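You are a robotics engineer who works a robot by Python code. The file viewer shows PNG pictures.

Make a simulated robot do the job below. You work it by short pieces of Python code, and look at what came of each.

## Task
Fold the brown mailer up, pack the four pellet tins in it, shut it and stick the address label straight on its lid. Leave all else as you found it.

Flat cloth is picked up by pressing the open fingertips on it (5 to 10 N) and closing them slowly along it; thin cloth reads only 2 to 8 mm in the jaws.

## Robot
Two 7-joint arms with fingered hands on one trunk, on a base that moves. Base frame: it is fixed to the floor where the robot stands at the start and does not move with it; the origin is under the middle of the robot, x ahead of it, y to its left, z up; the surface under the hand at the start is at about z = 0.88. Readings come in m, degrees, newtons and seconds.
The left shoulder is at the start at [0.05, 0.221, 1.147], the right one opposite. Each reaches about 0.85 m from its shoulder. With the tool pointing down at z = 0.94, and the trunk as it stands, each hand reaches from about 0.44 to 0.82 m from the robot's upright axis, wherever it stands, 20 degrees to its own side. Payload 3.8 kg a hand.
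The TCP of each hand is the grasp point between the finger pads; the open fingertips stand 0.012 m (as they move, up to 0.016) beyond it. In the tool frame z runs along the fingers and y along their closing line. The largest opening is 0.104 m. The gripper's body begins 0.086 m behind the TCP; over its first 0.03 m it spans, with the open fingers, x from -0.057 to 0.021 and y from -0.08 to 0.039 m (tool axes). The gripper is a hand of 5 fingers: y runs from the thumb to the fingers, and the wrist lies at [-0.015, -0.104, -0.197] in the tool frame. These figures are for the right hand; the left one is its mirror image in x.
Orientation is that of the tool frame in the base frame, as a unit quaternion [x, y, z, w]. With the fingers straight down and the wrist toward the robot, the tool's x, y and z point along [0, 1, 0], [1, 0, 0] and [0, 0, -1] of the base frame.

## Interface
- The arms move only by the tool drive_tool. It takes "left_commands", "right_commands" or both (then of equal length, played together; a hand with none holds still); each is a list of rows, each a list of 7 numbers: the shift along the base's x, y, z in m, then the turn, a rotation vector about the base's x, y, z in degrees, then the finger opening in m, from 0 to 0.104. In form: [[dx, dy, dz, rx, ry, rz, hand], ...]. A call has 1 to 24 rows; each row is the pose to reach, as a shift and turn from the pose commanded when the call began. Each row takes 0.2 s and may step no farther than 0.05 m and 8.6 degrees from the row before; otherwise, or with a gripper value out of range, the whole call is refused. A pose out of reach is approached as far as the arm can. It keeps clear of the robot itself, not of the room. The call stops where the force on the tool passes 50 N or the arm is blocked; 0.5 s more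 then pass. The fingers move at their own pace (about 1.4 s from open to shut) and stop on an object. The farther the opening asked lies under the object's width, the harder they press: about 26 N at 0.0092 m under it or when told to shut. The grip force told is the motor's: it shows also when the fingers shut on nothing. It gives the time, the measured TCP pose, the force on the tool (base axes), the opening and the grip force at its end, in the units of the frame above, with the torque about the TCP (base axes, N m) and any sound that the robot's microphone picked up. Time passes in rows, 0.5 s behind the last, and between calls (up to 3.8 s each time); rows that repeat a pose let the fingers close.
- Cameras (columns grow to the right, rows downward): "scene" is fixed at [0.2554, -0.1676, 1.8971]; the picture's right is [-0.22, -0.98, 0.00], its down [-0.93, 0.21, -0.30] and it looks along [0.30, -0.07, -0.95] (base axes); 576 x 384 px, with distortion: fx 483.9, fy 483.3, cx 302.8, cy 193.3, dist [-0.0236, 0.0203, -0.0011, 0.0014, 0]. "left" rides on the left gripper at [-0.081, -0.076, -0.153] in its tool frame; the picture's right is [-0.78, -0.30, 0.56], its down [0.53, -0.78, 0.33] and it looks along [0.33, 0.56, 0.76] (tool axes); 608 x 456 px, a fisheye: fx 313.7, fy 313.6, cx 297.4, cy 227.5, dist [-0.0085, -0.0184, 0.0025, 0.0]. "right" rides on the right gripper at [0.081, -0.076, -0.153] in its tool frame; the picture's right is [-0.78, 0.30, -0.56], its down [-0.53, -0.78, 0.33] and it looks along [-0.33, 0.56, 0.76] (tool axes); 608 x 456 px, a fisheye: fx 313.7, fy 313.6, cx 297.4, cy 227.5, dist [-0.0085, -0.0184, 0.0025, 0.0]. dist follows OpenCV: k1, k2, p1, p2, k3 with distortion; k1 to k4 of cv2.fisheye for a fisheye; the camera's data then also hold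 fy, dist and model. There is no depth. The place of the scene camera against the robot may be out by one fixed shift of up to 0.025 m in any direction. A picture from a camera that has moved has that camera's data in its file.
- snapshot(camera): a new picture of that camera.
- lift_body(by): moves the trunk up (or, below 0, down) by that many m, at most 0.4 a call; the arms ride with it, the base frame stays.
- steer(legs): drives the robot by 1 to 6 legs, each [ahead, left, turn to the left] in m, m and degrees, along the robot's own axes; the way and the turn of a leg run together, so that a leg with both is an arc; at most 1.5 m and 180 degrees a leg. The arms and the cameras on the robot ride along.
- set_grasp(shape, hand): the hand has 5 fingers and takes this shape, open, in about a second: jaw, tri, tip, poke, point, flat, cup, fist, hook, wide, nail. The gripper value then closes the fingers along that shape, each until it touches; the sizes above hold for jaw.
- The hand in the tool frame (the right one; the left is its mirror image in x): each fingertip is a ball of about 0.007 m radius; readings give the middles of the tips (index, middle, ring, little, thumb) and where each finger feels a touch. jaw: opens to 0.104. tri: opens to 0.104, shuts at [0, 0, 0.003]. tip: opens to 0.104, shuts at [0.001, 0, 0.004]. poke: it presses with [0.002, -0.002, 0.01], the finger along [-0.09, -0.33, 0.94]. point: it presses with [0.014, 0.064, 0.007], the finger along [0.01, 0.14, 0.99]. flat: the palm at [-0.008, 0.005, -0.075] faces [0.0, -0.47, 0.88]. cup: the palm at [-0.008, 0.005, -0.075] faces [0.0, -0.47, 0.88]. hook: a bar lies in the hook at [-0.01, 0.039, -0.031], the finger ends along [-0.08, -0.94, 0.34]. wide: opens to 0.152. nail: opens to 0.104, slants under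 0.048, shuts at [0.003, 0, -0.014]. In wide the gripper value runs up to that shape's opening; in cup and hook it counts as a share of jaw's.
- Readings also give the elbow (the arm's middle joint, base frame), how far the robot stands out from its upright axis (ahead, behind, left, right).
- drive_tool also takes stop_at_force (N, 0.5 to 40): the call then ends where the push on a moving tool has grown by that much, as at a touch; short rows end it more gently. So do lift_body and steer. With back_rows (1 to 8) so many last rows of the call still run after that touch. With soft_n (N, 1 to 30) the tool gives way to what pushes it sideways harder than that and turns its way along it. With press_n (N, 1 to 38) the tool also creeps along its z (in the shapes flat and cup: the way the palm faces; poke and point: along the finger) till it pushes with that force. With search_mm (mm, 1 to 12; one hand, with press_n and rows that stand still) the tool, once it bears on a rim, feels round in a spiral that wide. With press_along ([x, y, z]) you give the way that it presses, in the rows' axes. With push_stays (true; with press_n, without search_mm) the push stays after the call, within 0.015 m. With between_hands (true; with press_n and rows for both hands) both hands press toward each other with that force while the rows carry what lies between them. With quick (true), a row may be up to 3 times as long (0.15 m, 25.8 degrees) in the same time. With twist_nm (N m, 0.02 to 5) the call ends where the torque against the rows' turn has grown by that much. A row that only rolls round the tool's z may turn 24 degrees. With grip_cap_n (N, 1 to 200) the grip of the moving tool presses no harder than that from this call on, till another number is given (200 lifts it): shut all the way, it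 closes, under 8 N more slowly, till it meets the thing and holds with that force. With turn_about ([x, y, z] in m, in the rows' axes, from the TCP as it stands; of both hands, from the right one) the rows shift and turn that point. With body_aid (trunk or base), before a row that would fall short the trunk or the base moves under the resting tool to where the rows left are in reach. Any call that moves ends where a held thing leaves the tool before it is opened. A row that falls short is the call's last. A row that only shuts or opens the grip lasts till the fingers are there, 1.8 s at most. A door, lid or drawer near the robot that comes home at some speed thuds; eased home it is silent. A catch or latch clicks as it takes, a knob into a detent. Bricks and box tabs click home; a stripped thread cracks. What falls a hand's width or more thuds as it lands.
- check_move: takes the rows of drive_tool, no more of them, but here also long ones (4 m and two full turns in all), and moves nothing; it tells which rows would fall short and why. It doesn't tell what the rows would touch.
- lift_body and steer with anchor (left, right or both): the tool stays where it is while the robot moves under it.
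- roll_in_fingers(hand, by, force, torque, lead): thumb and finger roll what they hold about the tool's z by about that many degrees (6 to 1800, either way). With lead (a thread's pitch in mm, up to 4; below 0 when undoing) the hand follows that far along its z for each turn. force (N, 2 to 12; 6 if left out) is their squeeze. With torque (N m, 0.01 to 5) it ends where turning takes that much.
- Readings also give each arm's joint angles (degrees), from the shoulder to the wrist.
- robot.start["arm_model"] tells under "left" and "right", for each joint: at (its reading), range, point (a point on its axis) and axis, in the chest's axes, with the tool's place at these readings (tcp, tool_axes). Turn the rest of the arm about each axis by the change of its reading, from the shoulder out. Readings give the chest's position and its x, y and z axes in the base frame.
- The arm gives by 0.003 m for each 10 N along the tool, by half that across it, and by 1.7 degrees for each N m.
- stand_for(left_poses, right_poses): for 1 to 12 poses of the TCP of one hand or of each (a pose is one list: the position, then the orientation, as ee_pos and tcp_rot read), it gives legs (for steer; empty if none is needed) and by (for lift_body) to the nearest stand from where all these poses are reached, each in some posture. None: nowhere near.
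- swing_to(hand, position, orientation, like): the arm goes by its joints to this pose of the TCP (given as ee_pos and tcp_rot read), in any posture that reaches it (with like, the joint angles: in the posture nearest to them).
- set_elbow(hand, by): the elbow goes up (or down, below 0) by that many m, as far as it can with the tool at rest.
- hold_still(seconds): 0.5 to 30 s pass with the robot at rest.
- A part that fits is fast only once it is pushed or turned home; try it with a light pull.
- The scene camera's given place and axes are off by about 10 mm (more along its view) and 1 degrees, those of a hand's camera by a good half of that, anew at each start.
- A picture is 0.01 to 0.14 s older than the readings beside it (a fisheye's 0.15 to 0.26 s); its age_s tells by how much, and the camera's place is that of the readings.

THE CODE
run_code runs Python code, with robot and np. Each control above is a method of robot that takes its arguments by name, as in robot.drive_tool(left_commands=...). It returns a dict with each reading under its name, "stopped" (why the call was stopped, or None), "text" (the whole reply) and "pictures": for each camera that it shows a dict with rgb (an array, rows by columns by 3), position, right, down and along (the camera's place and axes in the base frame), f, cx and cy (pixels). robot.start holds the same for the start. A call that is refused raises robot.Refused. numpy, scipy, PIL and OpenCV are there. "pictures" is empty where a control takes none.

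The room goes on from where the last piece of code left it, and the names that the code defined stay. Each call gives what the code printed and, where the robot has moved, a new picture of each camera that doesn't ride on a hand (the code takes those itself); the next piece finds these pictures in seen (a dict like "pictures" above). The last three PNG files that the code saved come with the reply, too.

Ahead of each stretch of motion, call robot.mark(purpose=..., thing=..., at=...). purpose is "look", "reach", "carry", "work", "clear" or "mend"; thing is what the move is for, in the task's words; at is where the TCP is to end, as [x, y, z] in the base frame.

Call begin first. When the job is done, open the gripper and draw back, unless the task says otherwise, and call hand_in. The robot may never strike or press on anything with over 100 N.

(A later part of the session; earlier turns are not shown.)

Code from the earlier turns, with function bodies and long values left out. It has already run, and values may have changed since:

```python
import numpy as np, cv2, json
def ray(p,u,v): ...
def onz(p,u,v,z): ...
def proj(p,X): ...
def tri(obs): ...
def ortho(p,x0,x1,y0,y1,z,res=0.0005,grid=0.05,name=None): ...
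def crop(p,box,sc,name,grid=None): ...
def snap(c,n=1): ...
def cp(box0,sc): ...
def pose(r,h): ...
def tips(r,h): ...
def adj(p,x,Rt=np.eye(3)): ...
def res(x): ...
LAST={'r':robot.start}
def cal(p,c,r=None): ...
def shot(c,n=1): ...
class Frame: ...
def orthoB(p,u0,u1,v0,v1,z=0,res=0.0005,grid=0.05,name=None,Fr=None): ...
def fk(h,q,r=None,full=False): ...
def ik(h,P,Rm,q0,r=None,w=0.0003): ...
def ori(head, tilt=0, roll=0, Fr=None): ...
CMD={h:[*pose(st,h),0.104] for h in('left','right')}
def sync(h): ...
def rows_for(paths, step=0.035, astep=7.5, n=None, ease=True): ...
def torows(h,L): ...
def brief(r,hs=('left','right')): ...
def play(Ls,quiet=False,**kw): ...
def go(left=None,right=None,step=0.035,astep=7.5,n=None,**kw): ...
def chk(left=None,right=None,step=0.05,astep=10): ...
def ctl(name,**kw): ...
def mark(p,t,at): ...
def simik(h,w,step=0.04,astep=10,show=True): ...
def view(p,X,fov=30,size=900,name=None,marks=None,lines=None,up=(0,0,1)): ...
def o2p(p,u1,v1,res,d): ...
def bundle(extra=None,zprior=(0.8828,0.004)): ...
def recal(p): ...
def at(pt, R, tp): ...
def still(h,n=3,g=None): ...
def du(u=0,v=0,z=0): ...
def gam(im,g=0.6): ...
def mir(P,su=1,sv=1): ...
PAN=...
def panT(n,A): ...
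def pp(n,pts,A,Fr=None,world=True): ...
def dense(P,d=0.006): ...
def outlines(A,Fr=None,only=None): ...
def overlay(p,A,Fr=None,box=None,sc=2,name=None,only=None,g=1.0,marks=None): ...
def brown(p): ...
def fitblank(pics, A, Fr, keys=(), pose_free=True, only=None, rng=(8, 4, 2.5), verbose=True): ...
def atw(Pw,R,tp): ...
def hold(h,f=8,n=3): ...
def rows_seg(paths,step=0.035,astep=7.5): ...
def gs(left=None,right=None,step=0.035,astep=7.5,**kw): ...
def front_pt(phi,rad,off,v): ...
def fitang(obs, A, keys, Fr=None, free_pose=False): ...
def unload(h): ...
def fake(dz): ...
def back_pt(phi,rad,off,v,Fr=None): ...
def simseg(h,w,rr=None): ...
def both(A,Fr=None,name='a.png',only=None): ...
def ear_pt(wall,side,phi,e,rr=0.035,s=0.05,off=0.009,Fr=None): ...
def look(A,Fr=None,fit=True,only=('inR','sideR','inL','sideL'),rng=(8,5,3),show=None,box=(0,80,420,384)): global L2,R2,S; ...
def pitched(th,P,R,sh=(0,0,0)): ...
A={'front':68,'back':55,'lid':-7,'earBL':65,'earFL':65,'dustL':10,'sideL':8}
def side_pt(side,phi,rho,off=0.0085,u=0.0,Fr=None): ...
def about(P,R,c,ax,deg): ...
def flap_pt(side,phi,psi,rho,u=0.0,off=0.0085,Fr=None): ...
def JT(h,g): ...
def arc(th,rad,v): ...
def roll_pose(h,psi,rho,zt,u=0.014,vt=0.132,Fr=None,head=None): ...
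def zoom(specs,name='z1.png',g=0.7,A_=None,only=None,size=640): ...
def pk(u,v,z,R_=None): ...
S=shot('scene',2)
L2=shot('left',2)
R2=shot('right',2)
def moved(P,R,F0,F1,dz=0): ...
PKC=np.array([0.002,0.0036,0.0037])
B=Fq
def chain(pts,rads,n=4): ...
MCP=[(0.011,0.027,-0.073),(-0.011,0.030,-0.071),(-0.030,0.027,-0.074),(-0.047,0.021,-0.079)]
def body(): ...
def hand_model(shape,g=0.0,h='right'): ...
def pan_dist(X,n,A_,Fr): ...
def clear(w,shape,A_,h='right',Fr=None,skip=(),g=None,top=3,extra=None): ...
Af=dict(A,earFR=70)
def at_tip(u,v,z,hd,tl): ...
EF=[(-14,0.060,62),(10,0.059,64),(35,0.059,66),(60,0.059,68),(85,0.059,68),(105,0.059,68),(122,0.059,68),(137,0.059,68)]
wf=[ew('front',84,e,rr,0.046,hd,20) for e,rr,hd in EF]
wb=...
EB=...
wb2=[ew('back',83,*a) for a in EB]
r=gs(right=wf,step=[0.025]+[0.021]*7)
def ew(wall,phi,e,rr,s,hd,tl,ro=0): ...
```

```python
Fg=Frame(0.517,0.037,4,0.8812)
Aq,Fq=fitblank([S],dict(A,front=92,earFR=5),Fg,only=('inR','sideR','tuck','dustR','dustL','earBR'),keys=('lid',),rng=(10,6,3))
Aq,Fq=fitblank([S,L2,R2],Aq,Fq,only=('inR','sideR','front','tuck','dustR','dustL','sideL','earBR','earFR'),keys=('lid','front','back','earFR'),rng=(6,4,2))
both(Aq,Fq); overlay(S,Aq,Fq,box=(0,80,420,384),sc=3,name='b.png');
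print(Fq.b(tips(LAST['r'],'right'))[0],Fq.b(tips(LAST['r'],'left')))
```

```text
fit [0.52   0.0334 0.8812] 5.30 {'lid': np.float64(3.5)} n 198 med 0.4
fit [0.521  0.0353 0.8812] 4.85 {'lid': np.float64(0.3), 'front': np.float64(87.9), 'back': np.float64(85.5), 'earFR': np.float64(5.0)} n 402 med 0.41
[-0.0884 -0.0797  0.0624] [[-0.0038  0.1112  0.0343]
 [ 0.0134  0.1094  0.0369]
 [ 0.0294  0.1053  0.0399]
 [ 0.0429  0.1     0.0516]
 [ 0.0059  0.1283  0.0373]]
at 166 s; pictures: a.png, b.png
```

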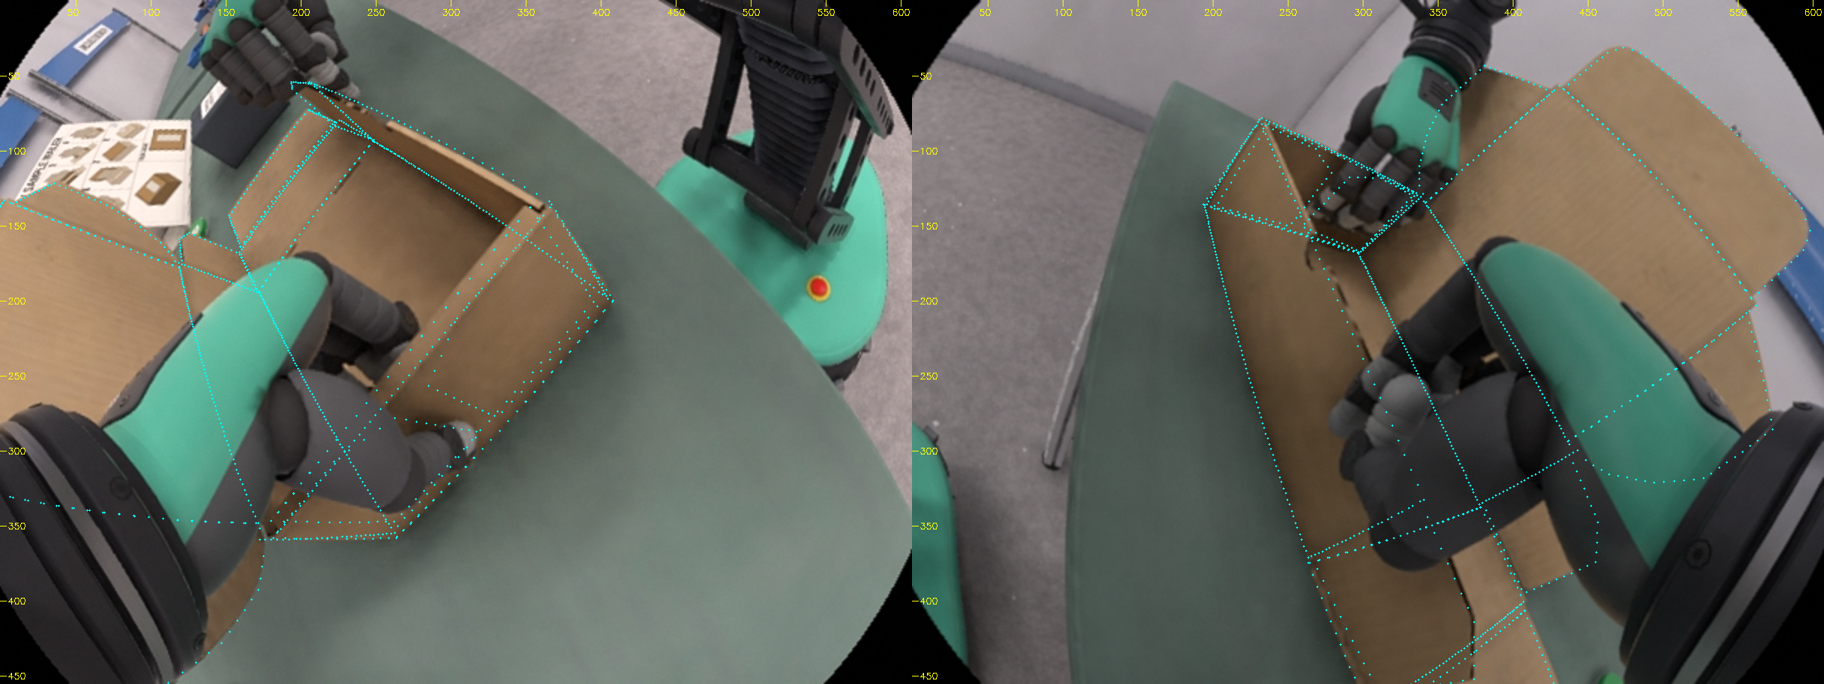

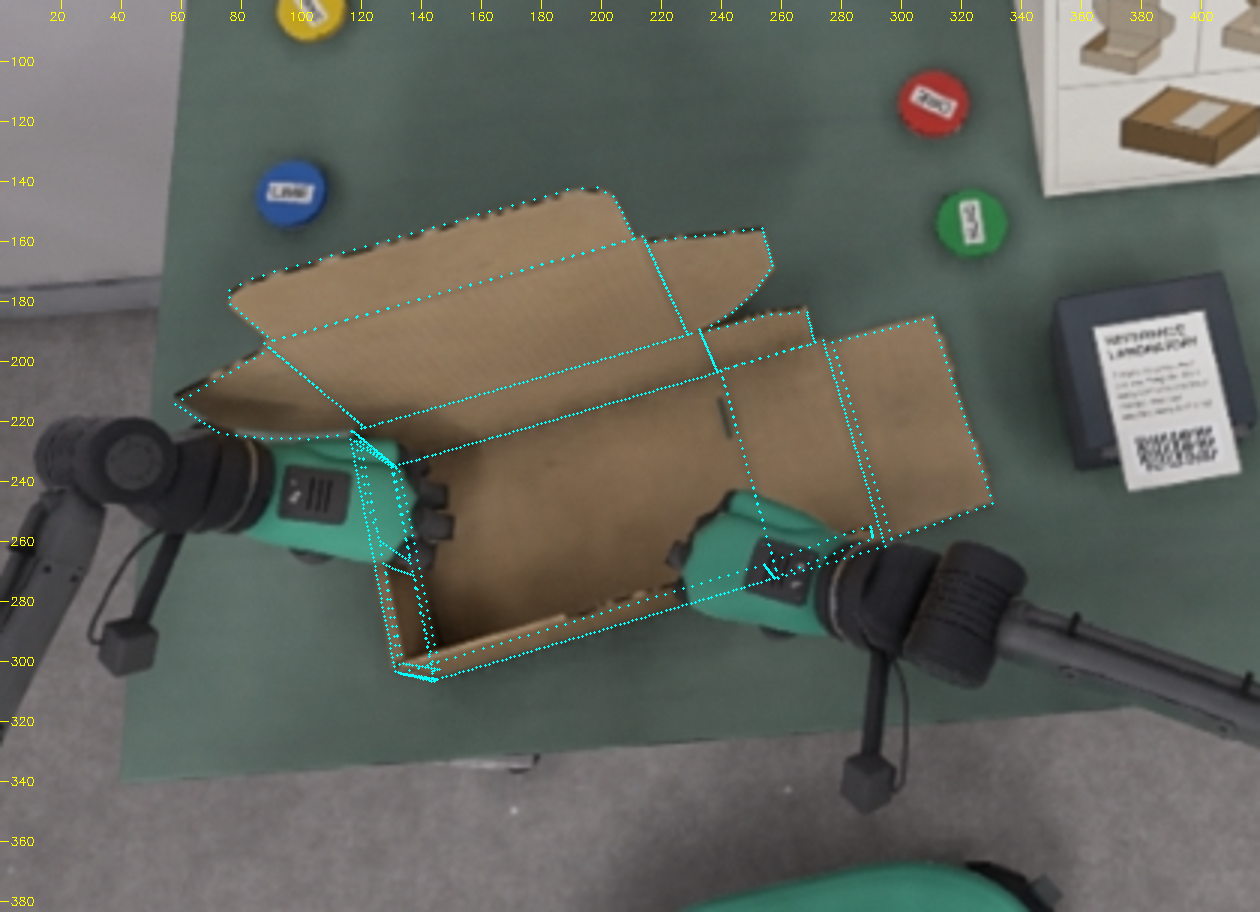

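```python
B=Fq; A.update(front=87,back=84.5,lid=2,earFR=2)
unload('left'); PL,RL_=pose(LAST['r'],'left')
Rf=ori(-3,6)
Pp=B.w(-0.0825,0.028,0.036)
wl=[(PL+[0,0,0.001],RL_,0.03),(PL+B.R@[-0.004,0,0.022],RL_,0.045),(PL+B.R@[-0.02,0.0,0.065],ori(-98,2),0.05),(B.w(-0.06,0.085,0.125),ori(-55,6),0.05),(B.w(-0.0825,0.035,0.115),ori(-10,6),0.05),(Pp+[0,0,0.04],Rf,0.045),(Pp,Rf,0.03)]
for w in wl: print(clear(w,'jaw',A,'left'))
simseg('left',wl)
def ew(wall,phi,e,rr,s,hd,tl,ro=0):
    R_=ori(hd,tl,ro); return (atw(ear_pt(wall,'R',phi,e,rr,s),R_,PKC),R_,None)
wr=[at_tip(-0.105,-0.09,0.063,57,20),at_tip(-0.118,-0.13,0.062,56,20),ew('front',87,-22,0.056,0.057,55,20)]
simseg('right',wr)
mark('mend','brown mailer',Pp)
r=gs(left=wl,right=wr,step=[0.006,0.015,0.03,0.035,0.035,0.025,0.02])
Fq=look(A,B,only=('inR','sideR','tuck','dustR','dustL','earBR','sideL'),rng=(8,5,3))
```

```text
[(7, 'inL', 'tip0'), (10, 'dustL', 'body'), (10, 'sideL', 'thtip')]
[(14, 'inL', 'tip0'), (17, 'sideL', 'thtip'), (19, 'earBL', 'thtip')]
[(27, 'inL', 'tip0'), (27, 'sideL', 'thtip'), (27, 'topL', 'tip0')]
[(31, 'topL', 'thtip'), (32, 'inL', 'thtip'), (33, 'front', 'thtip')]
[(35, 'front', 'thtip'), (63, 'inL', 'tip3'), (63, 'topL', 'tip3')]
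[(21, 'front', 'thtip'), (42, 'inL', 'tip3'), (43, 'topL', 'tip3')]
[(13, 'front', 'tip0'), (25, 'table', 'thtip'), (27, 'base', 'tip1')]
[0.006 0.12  0.04 ] [ 66.  36. -69.  67. 103. -78. -81.] 0.0000 0.0 elb [0.25  0.371 1.159] ws 0.550
[0.002 0.12  0.061] [ 67.  38. -69.  70. 103. -79. -79.] 0.0000 0.0 elb [0.248 0.379 1.166] ws 0.541
[-0.014  0.12   0.104] [ 66.  46. -65.  82. 107. -74. -66.] 0.0000 0.0 elb [0.224 0.413 1.175] ws 0.506
[-0.06   0.085  0.125] [ 53.  60. -58. 118.  71. -53.   2.] 0.0000 0.0 elb [0.161 0.46  1.168] ws 0.372
[-0.083  0.035  0.115] [ 47.  40. -61. 127.  21. -88.  63.] 0.0000 0.0 elb [0.2   0.388 1.102] ws 0.331
[-0.082  0.028  0.076] [ 44.  36. -65. 123.  13. -90.  70.] 0.0000 0.0 elb [0.198 0.371 1.083] ws 0.350
[-0.082  0.028  0.036] [ 41.  36. -68. 119.   9. -85.  72.] 0.0000 0.0 elb [0.188 0.371 1.074] ws 0.366
[-0.106 -0.095  0.065] [ 64.  63. -88. 117.  82. -19. -16.] 0.0000 0.0 elb [ 0.161 -0.468  1.188] ws 0.377
[-0.119 -0.135  0.064] [ 61.  70. -86. 119.  94. -19. -30.] 0.0000 0.0 elb [ 0.13  -0.487  1.199] ws 0.368
[-0.113 -0.175  0.057] [ 56.  74. -80. 115. 111. -20. -48.] 0.0000 0.0 elb [ 0.112 -0.494  1.201] ws 0.384
t 169.2 stopped: None
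  left box [-0.0463  0.1     0.1163] err [-1.783   3.0347 -1.6667] ang 0.9 F [ 0.1993 -0.0169 -0.1   ] w 0.0481 gf 0.2 q [61.7, 58.8, -66.0, 107.5, 90.5, -53.6, -24.6]
  right box [-0.1122 -0.1754  0.0563] err [ 0.4269  0.1049 -0.3146] ang 0.6 F [ 0.1739 -0.3158  0.4   ] w 0.0 gf 0.0 q [57.5, 73.9, -82.1, 115.7, 109.4, -19.9, -46.9]
  | left joints allow a turn about the tool's z of: [160.0, -170.0]
  | right joints allow a turn about the tool's z of: [0.0, -170.0]
t 172.1 stopped: None
  left box [-0.0838  0.0299  0.0332] err [-1.4867  1.7546 -2.8   ] ang 0.7 F [0.0254 0.2989 0.4   ] w 0.0308 gf 9.9 q [50.6, 39.4, -77.3, 119.8, 13.5, -83.0, 79.4]
  right box [-0.1122 -0.1754  0.0564] err [ 0.4269  0.1049 -0.2146] ang 0.6 F [-0.2923 -1.0792  0.4   ] w 0.0 gf 0.2 q [57.5, 73.9, -82.1, 115.6, 109.4, -19.8, -47.0]
  | left joints allow a turn about the tool's z of: [240.0, -90.0]
  | right joints allow a turn about the tool's z of: [0.0, -170.0]
fit [0.5213 0.0369 0.8812] 4.80 {} n 258 med 0.47
at 172 s; pictures: scene, a.png, b.png
```

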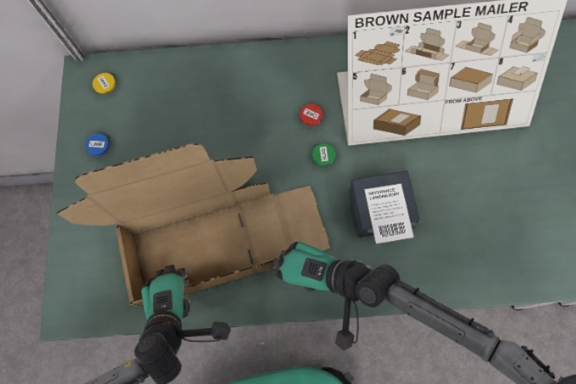

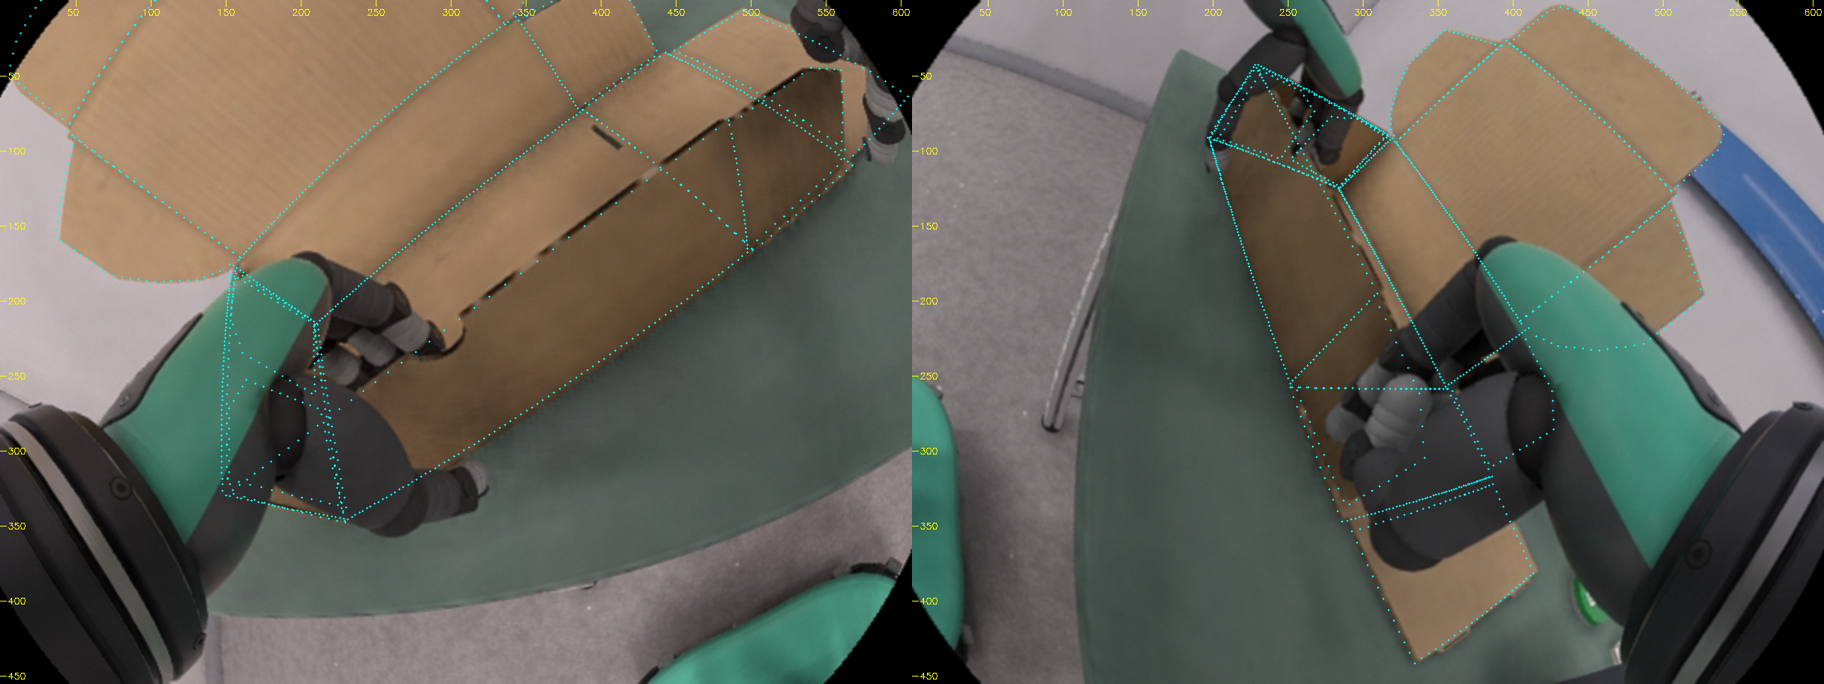

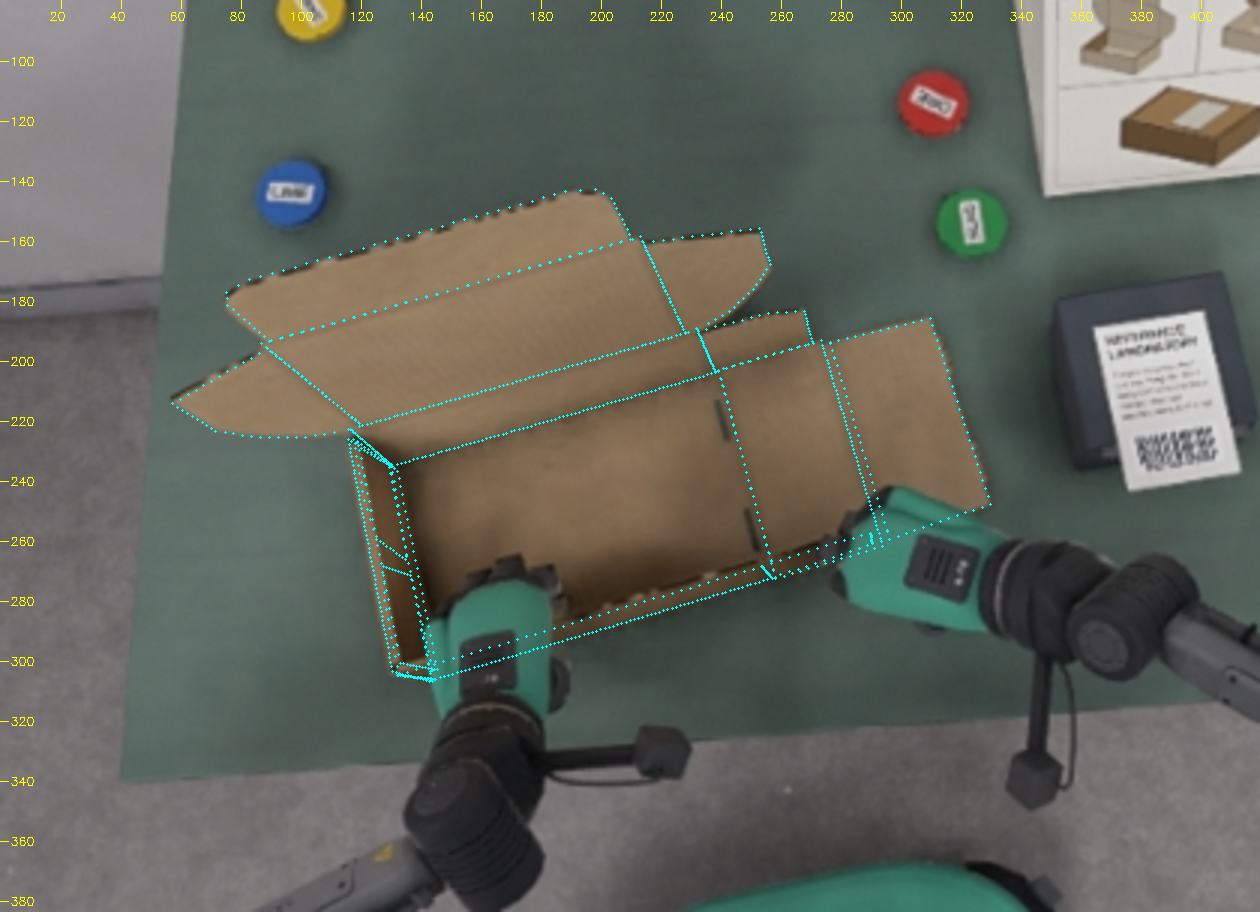

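```python
B=Frame(0.521,0.036,4.85,0.8812)
Rf=ori(-7,6); Pp=B.w(-0.0805,0.028,0.036)
mark('work','brown mailer',Pp)
r=gs(left=[(Pp,Rf,0.0),(Pp,Rf,0.0),(Pp,Rf,0.0)],grip_cap_n=26)
r=hold('left',16,3)
Fq=look(A,B,only=('inR','sideR','tuck','dustR','dustL','earBR','sideL'),rng=(8,5,3))
Aq,Fq=fitblank([S,L2,R2],A,Fq,only=('inR','sideR','front','tuck','dustR','dustL','sideL','earBR','earFR'),keys=('lid','front','back'),rng=(5,3,2))
```

```text
t 173.2 stopped: None
  left box [-0.0812  0.0312  0.0328] err [-0.9209  3.1063 -3.2   ] ang 0.5 F [ 0.8714 -0.375   0.3   ] w 0.0047 gf 0.0 q [50.9, 41.2, -77.3, 120.0, 14.8, -79.0, 76.1]
  right box [-0.1123 -0.176   0.0563] err [ 0.4269  0.1049 -0.3146] ang 0.6 F [ 0.8799 -0.2754 -0.3   ] w 0.0 gf 0.0 q [57.5, 73.9, -82.1, 115.6, 109.4, -19.8, -47.0]
  | left_mean force: [0.41, -0.1, -0.05]
  | left_touch: [[-0.0067, 0.003, 0.0042], -, -, -, -]
  | right_mean force: [-0.33, 0.01, -0.06]
  | left joints allow a turn about the tool's z of: [240.0, -50.0]
t 174.0 stopped: None
  left box [-0.082   0.0313  0.0299] err [-1.8209  3.2063 -6.1   ] ang 0.6 F [-1.4995  2.4355 15.1   ] w 0.0 gf 25.9 q [50.4, 41.1, -77.5, 119.5, 13.9, -78.2, 76.2]
  right box [-0.1148 -0.175   0.0574] err [-2.1731  0.9049  0.7854] ang 0.5 F [-0.4221  0.9391 -0.2   ] w 0.0 gf 0.0 q [57.4, 73.8, -82.1, 115.5, 109.4, -19.8, -47.0]
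  | left_mean force: [-1.53, 1.2, 8.37]
  | left_still pressing with: 16
  | left_touch: [[-0.0058, 0.0024, 0.0043], [0.0089, -0.0006, 0.0019], [0.0273, -0.0016, -0.0001], [0.0423, -0.0033, -0.0128], [-0.0003, -0.0021, 0.0023]]
  | right_mean force: [-0.06, -0.2, 0.04]
  | left joints allow a turn about the tool's z of: [240.0, -50.0]
fit [0.5205 0.037  0.8812] 4.85 {} n 259 med 0.48
fit [0.5191 0.0369 0.8812] 5.05 {'lid': np.float64(4.0), 'front': np.float64(87.4), 'back': np.float64(82.8)} n 435 med 0.39
at 174 s; pictures: scene, a.png, b.png
```

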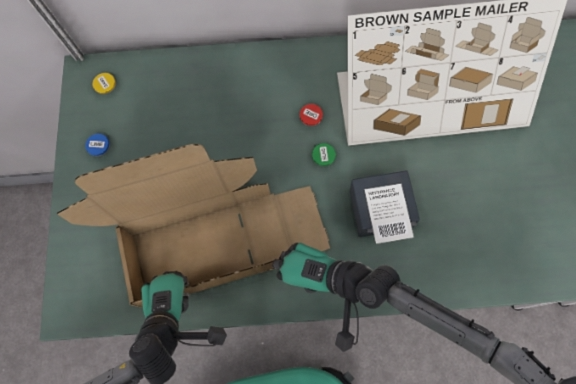

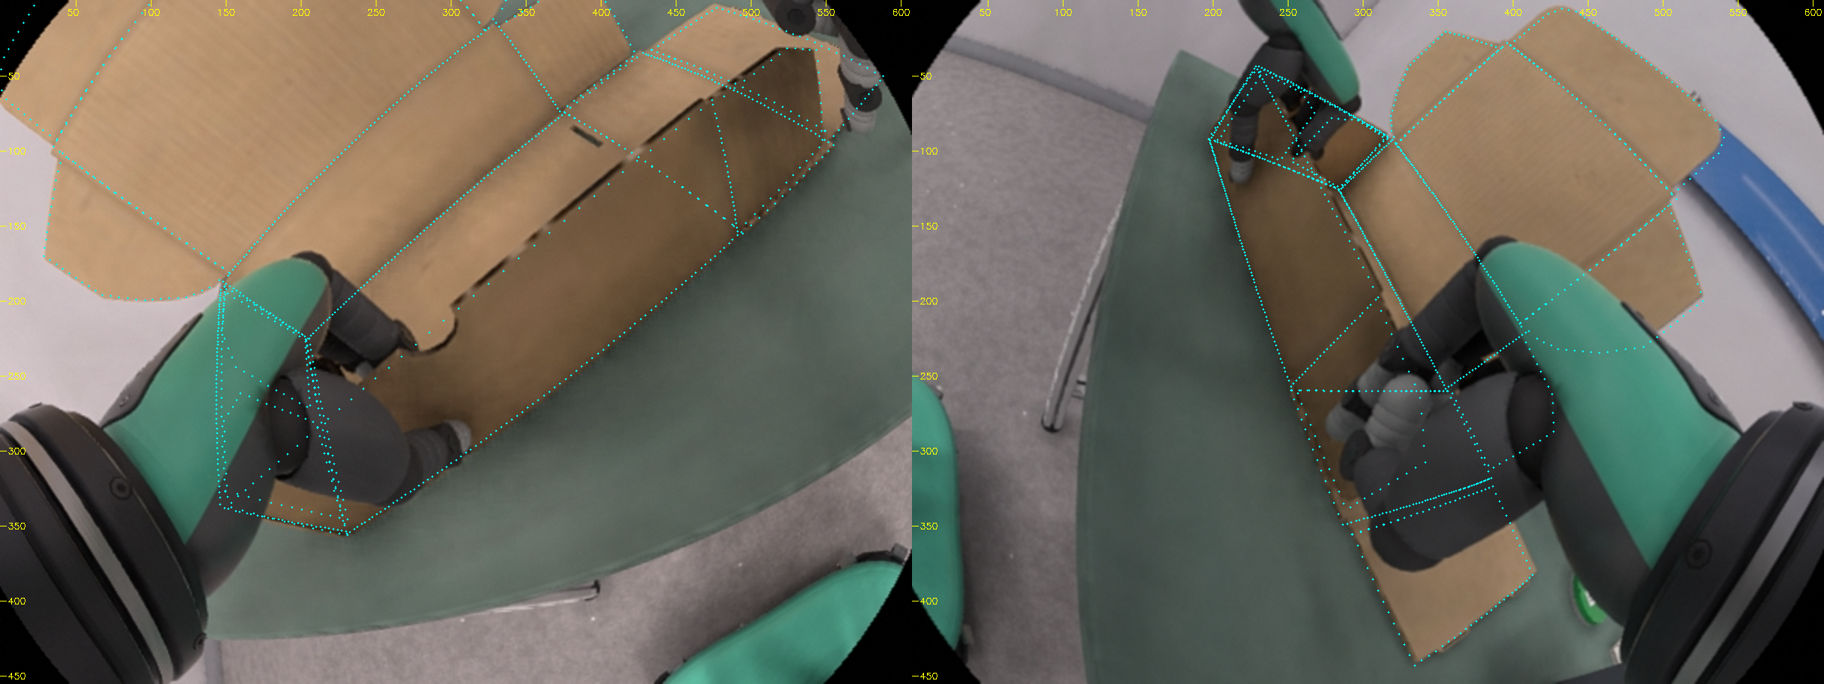

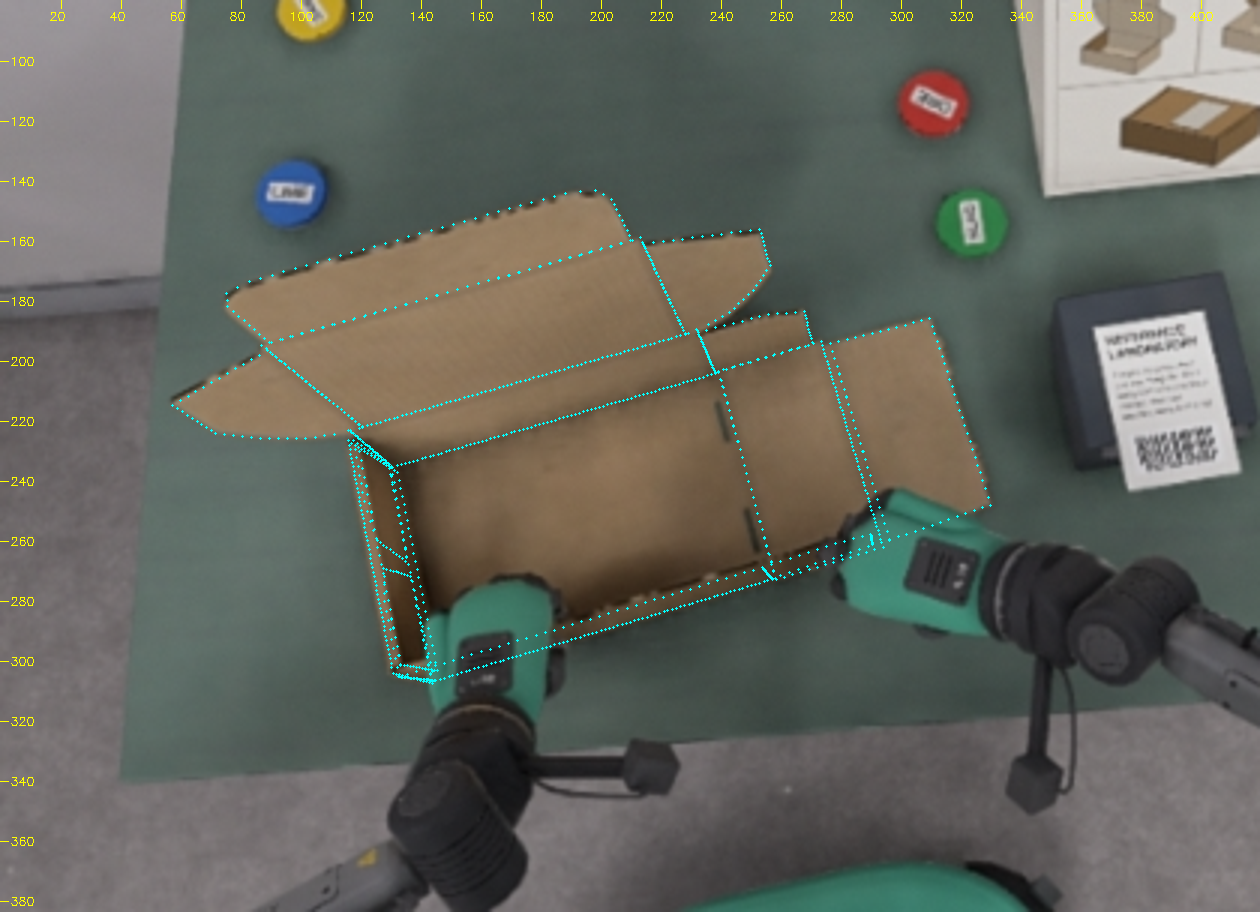

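```python
B=Frame(0.520,0.0368,4.9,0.8812); A.update(front=87.5,back=83.5,lid=3)
EF=[(-6,0.054,.058,56),(12,0.053,.058,57),(31,0.053,.058,58),(50,0.054,.057,60),(70,0.055,.056,61),(90,0.056,.055,62),(108,0.057,.054,62),(124,0.058,.053,62),(137,0.058,.053,62)]
wf=[ew('front',88,e,rr,s,hd,20) for e,rr,s,hd in EF]
for a,w in zip(EF,wf): print(a[0],clear(w,'poke',dict(A,earFR=max(a[0],0)),skip=[('earFR','tip')]))
mark('work','brown mailer',wf[-1][0])
r=gs(right=wf[:4],step=0.012)
snap('scene'); S=shot('scene'); _,Fq=fitblank([S],A,B,only=('inR','sideR','tuck','dustR','dustL','earBR','sideL'),rng=(8,5,3))
if abs(Fq.yaw-B.yaw)<1.2:
    r=gs(right=wf[4:],step=0.012)
    A['earFR']=137
else: A['earFR']=45
Fq=look(A,B,only=('inR','sideR','tuck','dustR','dustL','earBR','sideL'),rng=(8,5,3))
```

```text
-6 [(9, 'earFR', 'fing'), (43, 'front', 'tip'), (48, 'table', 'tip')]
12 [(9, 'earFR', 'fing'), (43, 'front', 'tip'), (46, 'sideR', 'tip')]
31 [(10, 'earFR', 'fing'), (45, 'front', 'tip'), (47, 'sideR', 'tip')]
50 [(12, 'earFR', 'fing'), (46, 'front', 'tip'), (48, 'sideR', 'tip')]
70 [(13, 'earFR', 'index'), (44, 'front', 'thumb'), (49, 'sideR', 'tip')]
90 [(15, 'earFR', 'index'), (37, 'front', 'thumb'), (51, 'base', 'tip')]
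108 [(15, 'earFR', 'thumb'), (26, 'front', 'thumb'), (52, 'base', 'tip')]
124 [(9, 'earFR', 'thumb'), (16, 'front', 'thumb'), (52, 'base', 'tip')]
137 [(3, 'earFR', 'thumb'), (9, 'front', 'thumb'), (52, 'base', 'tip')]
t 176.8 stopped: None
  left box [-0.0794  0.0306  0.0298] err [ 1.7  0.2 -0.1] ang 0.2 F [-1.1899  2.5108 14.9   ] w 0.0 gf 26.3 q [50.5, 41.1, -77.4, 119.6, 14.0, -78.3, 76.1]
  right box [-0.0427 -0.1709  0.0559] err [ 1.0777 -1.2349 -1.6347] ang 0.6 F [-1.5629 -0.669   0.7   ] w 0.0 gf 0.1 q [61.1, 60.7, -79.3, 97.5, 119.8, -30.9, -58.6]
  | left_still pressing with: 16
  | left_touch: [[-0.005, 0.0021, 0.0037], [0.0103, -0.0002, 0.0017], [0.0265, -0.002, -0.0002], [0.042, -0.0039, -0.0133], [-0.0001, -0.0022, 0.0019]]
  | right_touch: [[-0.0036, 0.01, 0.0031], -, -, -, -]
  | right joints allow a turn about the tool's z of: [10.0, -140.0]
fit [0.52   0.0373 0.8812] 5.17 {} n 251 med 0.38
t 179.3 stopped: None
  left box [-0.0794  0.0305  0.0297] err [ 1.7  0.1 -0.2] ang 0.2 F [-1.4432  4.2388 15.6   ] w 0.0 gf 26.2 q [50.4, 41.1, -77.5, 119.4, 13.9, -78.1, 76.1]
  right box [-0.0365 -0.0946  0.061 ] err [ 2.3173 -1.0131 -0.7014] ang 0.6 F [ 0.669  -1.5629 -1.5   ] w 0.0 gf 0.1 q [66.9, 52.0, -85.9, 98.3, 109.1, -26.1, -45.1]
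  | left_still pressing with: 16
  | left_touch: [[-0.0051, 0.0017, 0.0041], [0.0099, 0.0002, 0.002], [0.0266, -0.0018, -0.0004], [0.0417, -0.0031, -0.0129], [0.0, -0.0026, 0.0017]]
  | right_touch: [[0.0097, 0.005, -0.0135], -, -, -, -]
  | right joints allow a turn about the tool's z of: [0.0, -150.0]
fit [0.52   0.0373 0.8812] 5.18 {} n 249 med 0.4
at 179 s; pictures: scene, a.png, b.png
```

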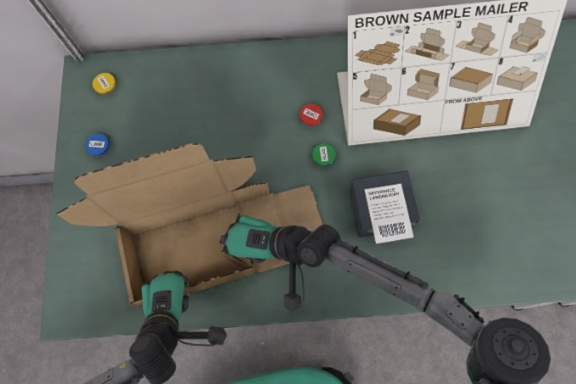

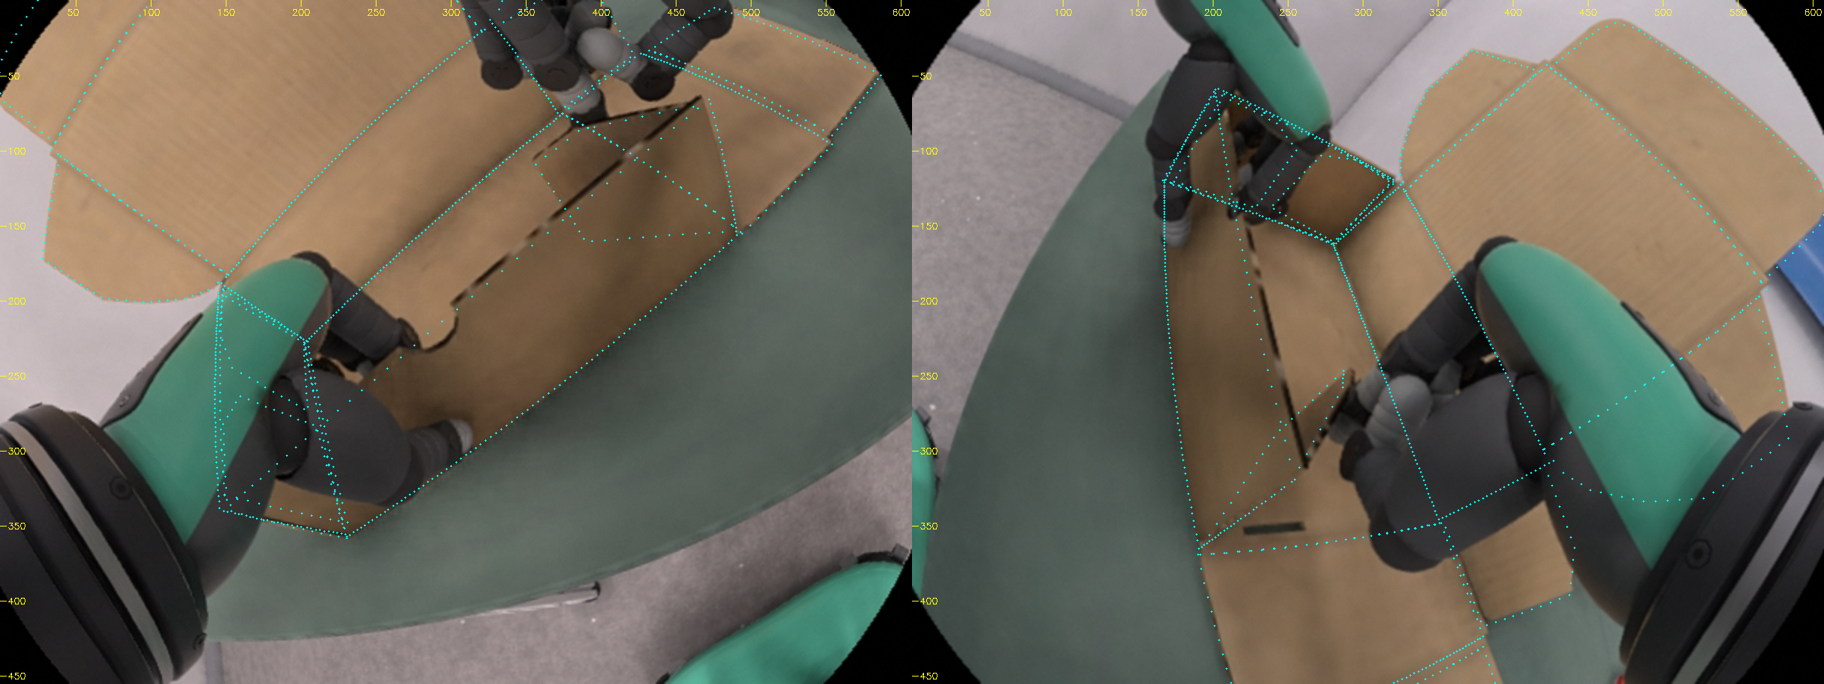

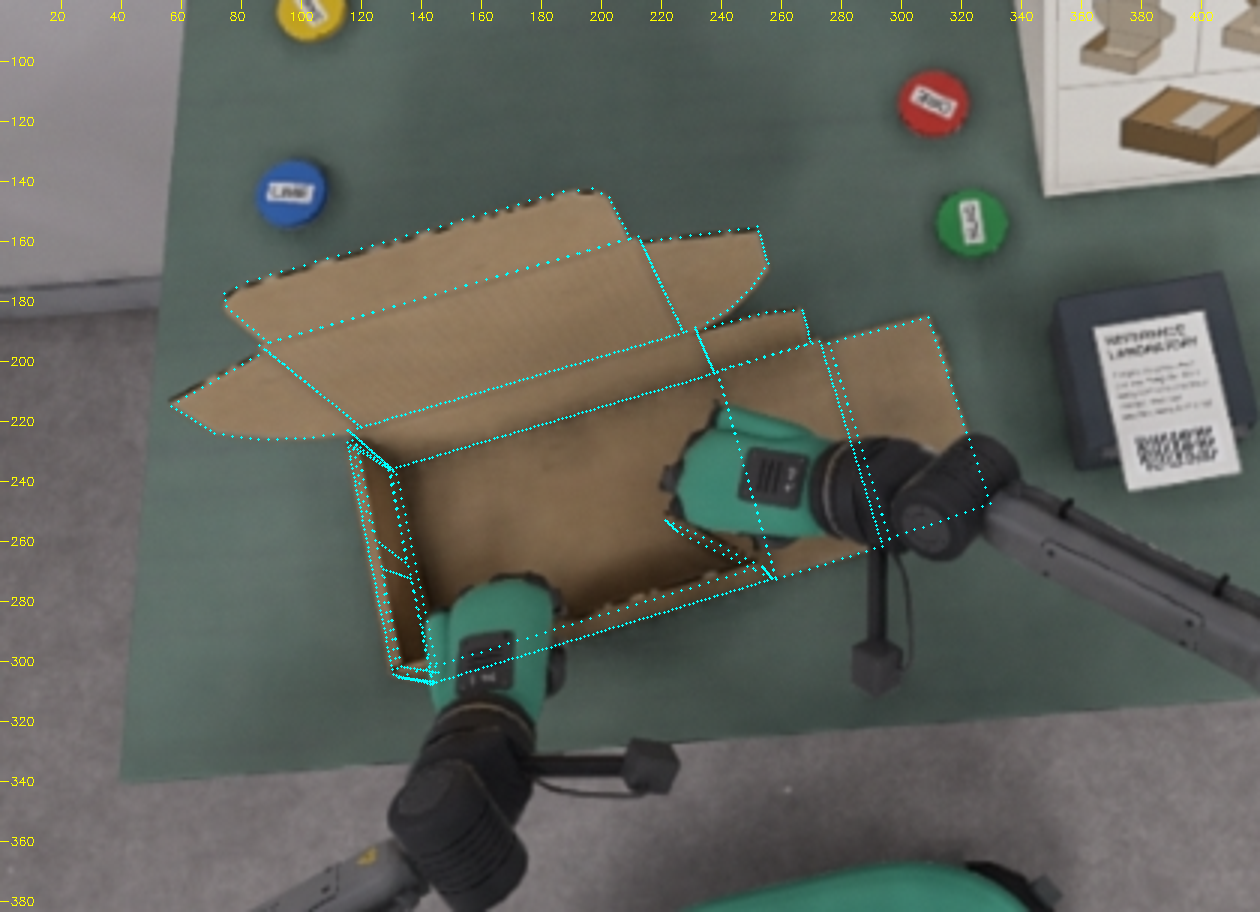

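```python
B=Frame(0.520,0.037,5.1,0.8812)
EF2=[(145,0.060,.053,66,16,0),(155,0.061,.053,70,12,3),(165,0.062,.053,74,9,6)]
wf2=[ew('front',88,*a) for a in EF2]
for a,w in zip(EF2,wf2): print(a[0],clear(w,'poke',dict(A,earFR=a[0]),skip=[('earFR','tip')]))
simseg('right',wf2)
mark('work','brown mailer',wf2[-1][0])
r=gs(right=wf2,step=0.004,astep=3,stop_at_force=3.5)
print(B.b(tips(r,'right'))[0])
snap('scene'); S=shot('scene'); L2=shot('left'); R2=shot('right')
both(dict(A,earFR=150),B,only=['earFR','front'])
```

```text
145 [(5, 'earFR', 'thumb'), (10, 'front', 'thumb'), (54, 'base', 'tip')]
155 [(8, 'earFR', 'thumb'), (10, 'front', 'thumb'), (55, 'base', 'tip')]
165 [(10, 'front', 'thumb'), (11, 'earFR', 'thumb'), (56, 'base', 'tip')]
[-0.043 -0.088  0.064] [ 69.  50. -87.  97. 109. -32. -45.] 0.0000 0.0 elb [ 0.215 -0.424  1.183] ws 0.458
[-0.05  -0.082  0.065] [ 72.  46. -87.  93. 111. -40. -46.] 0.0000 0.0 elb [ 0.228 -0.412  1.186] ws 0.469
[-0.058 -0.077  0.066] [ 73.  43. -87.  90. 113. -46. -47.] 0.0000 0.0 elb [ 0.239 -0.401  1.188] ws 0.480
t 181.4 stopped: None
  left box [-0.0793  0.0306  0.0297] err [ 1.7  0.1 -0.2] ang 0.2 F [-1.6258  3.157  15.1   ] w 0.0 gf 25.8 q [50.4, 41.1, -77.5, 119.4, 13.9, -78.1, 76.1]
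  right box [-0.0562 -0.0768  0.0648] err [ 1.533   0.0709 -0.8096] ang 0.6 F [ 0.9872 -0.1885 -0.4   ] w 0.0 gf 0.0 q [72.7, 43.4, -86.5, 90.3, 111.9, -46.7, -46.3]
  | left_still pressing with: 16
  | left_touch: [[-0.0056, 0.0021, 0.0037], [0.0103, -0.0003, 0.002], [0.0264, -0.0024, 0.0005], [0.0429, -0.0025, -0.0128], [0.0003, -0.0024, 0.002]]
  | right_touch: [[0.009, 0.0012, -0.0017], -, -, -, -]
  | right joints allow a turn about the tool's z of: [20.0, -130.0]
[-0.0589 -0.0765  0.062 ]
at 181 s; pictures: scene, a.png
```

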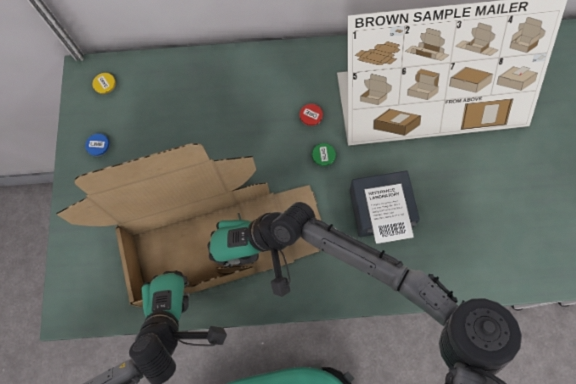

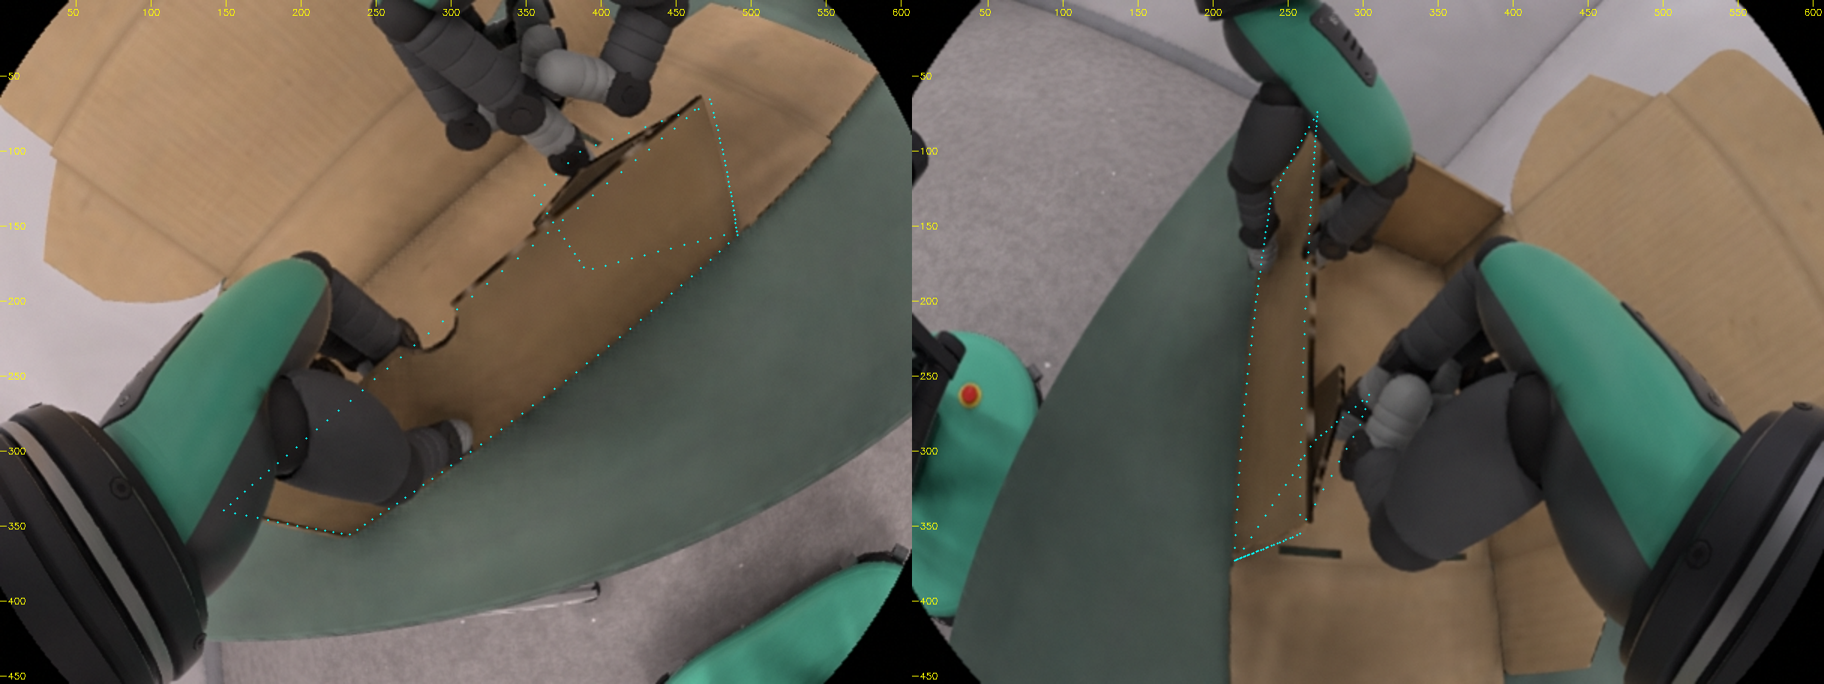

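```python
A.update(front=89,earFR=85)
w0=[(CMD['right'][0]+B.R@[-0.0055,0.001,0],None,None)]
wb=[at_tip(-0.05,-0.082,0.085,70,12),at_tip(-0.015,-0.13,0.098,64,22),at_tip(0.03,-0.19,0.092,60,30),at_tip(0.072,-0.218,0.077,60,33),at_tip(0.099,-0.212,0.062,60,34),at_tip(0.106,-0.193,0.055,60,34)]
for w in wb: print('t',clear(w,'poke',A))
EB=[(-8,0.052,0.06,60,34,0),(12,0.052,0.059,60,34,0),(32,0.052,0.058,60,34,0),(52,0.053,0.058,59,32,-2),(72,0.054,0.057,57,30,-4),(92,0.055,0.056,53,28,-6),(110,0.056,0.055,48,27,-8),(127,0.056,0.055,42,27,-8),(143,0.056,0.055,34,28,-8),(158,0.056,0.055,26,30,-7),(172,0.056,0.055,20,31,-6)]
wb2=[ew('back',84,*a) for a in EB]
for a,w in zip(EB,wb2): print(a[0],clear(w,'poke',dict(A,earBR=max(a[0],0)),skip=[('earBR','tip')]))
simseg('right',wb+wb2); chk(right=wb+wb2);
```

```text
t [(24, 'front', 'tip'), (32, 'earFR', 'thumb'), (78, 'base', 'tip')]
t [(21, 'earFR', 'tip'), (60, 'dustR', 'body'), (61, 'front', 'thumb')]
t [(39, 'dustR', 'fing'), (55, 'earBR', 'tip'), (69, 'earFR', 'tip')]
t [(24, 'earBR', 'tip'), (41, 'dustR', 'fing'), (58, 'disp', 'body')]
t [(13, 'earBR', 'tip'), (36, 'dustR', 'index'), (43, 'disp', 'body')]
t [(9, 'earBR', 'tip'), (20, 'dustR', 'body'), (40, 'disp', 'body')]
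-8 [(10, 'earBR', 'thumb'), (12, 'dustR', 'body'), (38, 'disp', 'body')]
12 [(11, 'earBR', 'fing'), (19, 'dustR', 'body'), (40, 'disp', 'body')]
32 [(14, 'earBR', 'fing'), (22, 'dustR', 'fing'), (42, 'disp', 'body')]
52 [(15, 'earBR', 'fing'), (24, 'dustR', 'fing'), (50, 'sideR', 'tip')]
72 [(14, 'earBR', 'fing'), (23, 'dustR', 'fing'), (34, 'earFR', 'tip')]
92 [(14, 'earBR', 'fing'), (19, 'earFR', 'thumb'), (28, 'dustR', 'fing')]
110 [(7, 'earFR', 'thumb'), (14, 'earBR', 'fing'), (30, 'dustR', 'fing')]
127 [(9, 'earFR', 'thumb'), (14, 'earBR', 'fing'), (27, 'dustR', 'fing')]
143 [(13, 'earFR', 'thumb'), (14, 'earBR', 'fing'), (23, 'dustR', 'fing')]
158 [(14, 'earBR', 'fing'), (17, 'lid', 'fing'), (18, 'dustR', 'fing')]
172 [(7, 'lid', 'fing'), (10, 'back', 'tip'), (11, 'dustR', 'fing')]
[-0.05  -0.087  0.088] [ 73.  49. -86.  97. 108. -40. -43.] 0.0000 0.0 elb [ 0.223 -0.422  1.196] ws 0.454
[-0.015 -0.135  0.1  ] [ 65.  54. -76.  92. 121. -37. -58.] 0.0000 0.0 elb [ 0.196 -0.439  1.179] ws 0.473
[ 0.029 -0.195  0.093] [ 56.  51. -64.  77. 135. -43. -78.] 0.0000 0.0 elb [ 0.192 -0.431  1.153] ws 0.522
[ 0.071 -0.223  0.078] [ 57.  41. -61.  56. 139. -53. -88.] 0.0000 0.0 elb [ 0.222 -0.393  1.139] ws 0.576
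[ 0.098 -0.217  0.063] [ 60.  31. -60.  39. 140. -59. -94.] 0.0000 0.0 elb [ 0.251 -0.351  1.138] ws 0.604
[ 0.105 -0.198  0.056] [ 61.  28. -60.  37. 139. -58. -95.] 0.0000 0.0 elb [ 0.257 -0.336  1.135] ws 0.607
[ 0.101 -0.185  0.051] [ 59.  29. -61.  41. 139. -55. -94.] 0.0000 0.0 elb [ 0.252 -0.34   1.13 ] ws 0.602
[ 0.08  -0.186  0.053] [ 56.  35. -61.  52. 139. -51. -91.] 0.0000 0.0 elb [ 0.232 -0.369  1.125] ws 0.583
[ 0.061 -0.18   0.055] [ 53.  40. -61.  62. 139. -47. -89.] 0.0000 0.0 elb [ 0.215 -0.389  1.123] ws 0.563
[ 0.044 -0.169  0.058] [ 52.  45. -64.  72. 136. -39. -85.] 0.0000 0.0 elb [ 0.201 -0.409  1.129] ws 0.536
[ 0.032 -0.152  0.061] [ 54.  48. -68.  81. 131. -31. -78.] 0.0000 0.0 elb [ 0.195 -0.421  1.138] ws 0.510
[ 0.027 -0.133  0.062] [ 60.  50. -79.  89. 122. -19. -64.] 0.0000 0.0 elb [ 0.199 -0.427  1.158] ws 0.485
[ 0.028 -0.115  0.063] [ 62.  50. -82.  94.  86. -13. -27.] 0.0001 0.0 elb [ 0.204 -0.425  1.161] ws 0.467
[ 0.033 -0.1    0.063] [ 48.  45. -65.  96.  53. -21.  -2.] 0.0000 0.0 elb [ 0.191 -0.407  1.115] ws 0.459
[ 0.042 -0.087  0.062] [ 38.  37. -53.  98.  30. -29.  13.] 0.0000 0.0 elb [ 0.178 -0.379  1.074] ws 0.453
[ 0.052 -0.077  0.06 ] [ 32.  29. -46.  97.  14. -34.  21.] 0.0000 0.0 elb [ 0.167 -0.346  1.042] ws 0.455
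[ 0.064 -0.071  0.059] [ 29.  23. -43.  95.   4. -37.  26.] 0.0000 0.0 elb [ 0.163 -0.317  1.026] ws 0.463
every row is in reach
right fingertips at the last pose, as now bent (base frame): [[0.592, -0.027, 0.936], [0.569, -0.044, 0.978], [0.569, -0.061, 0.985], [0.57, -0.074, 0.991], [0.565, -0.03, 0.972]]
at 181 s; pictures: scene
```

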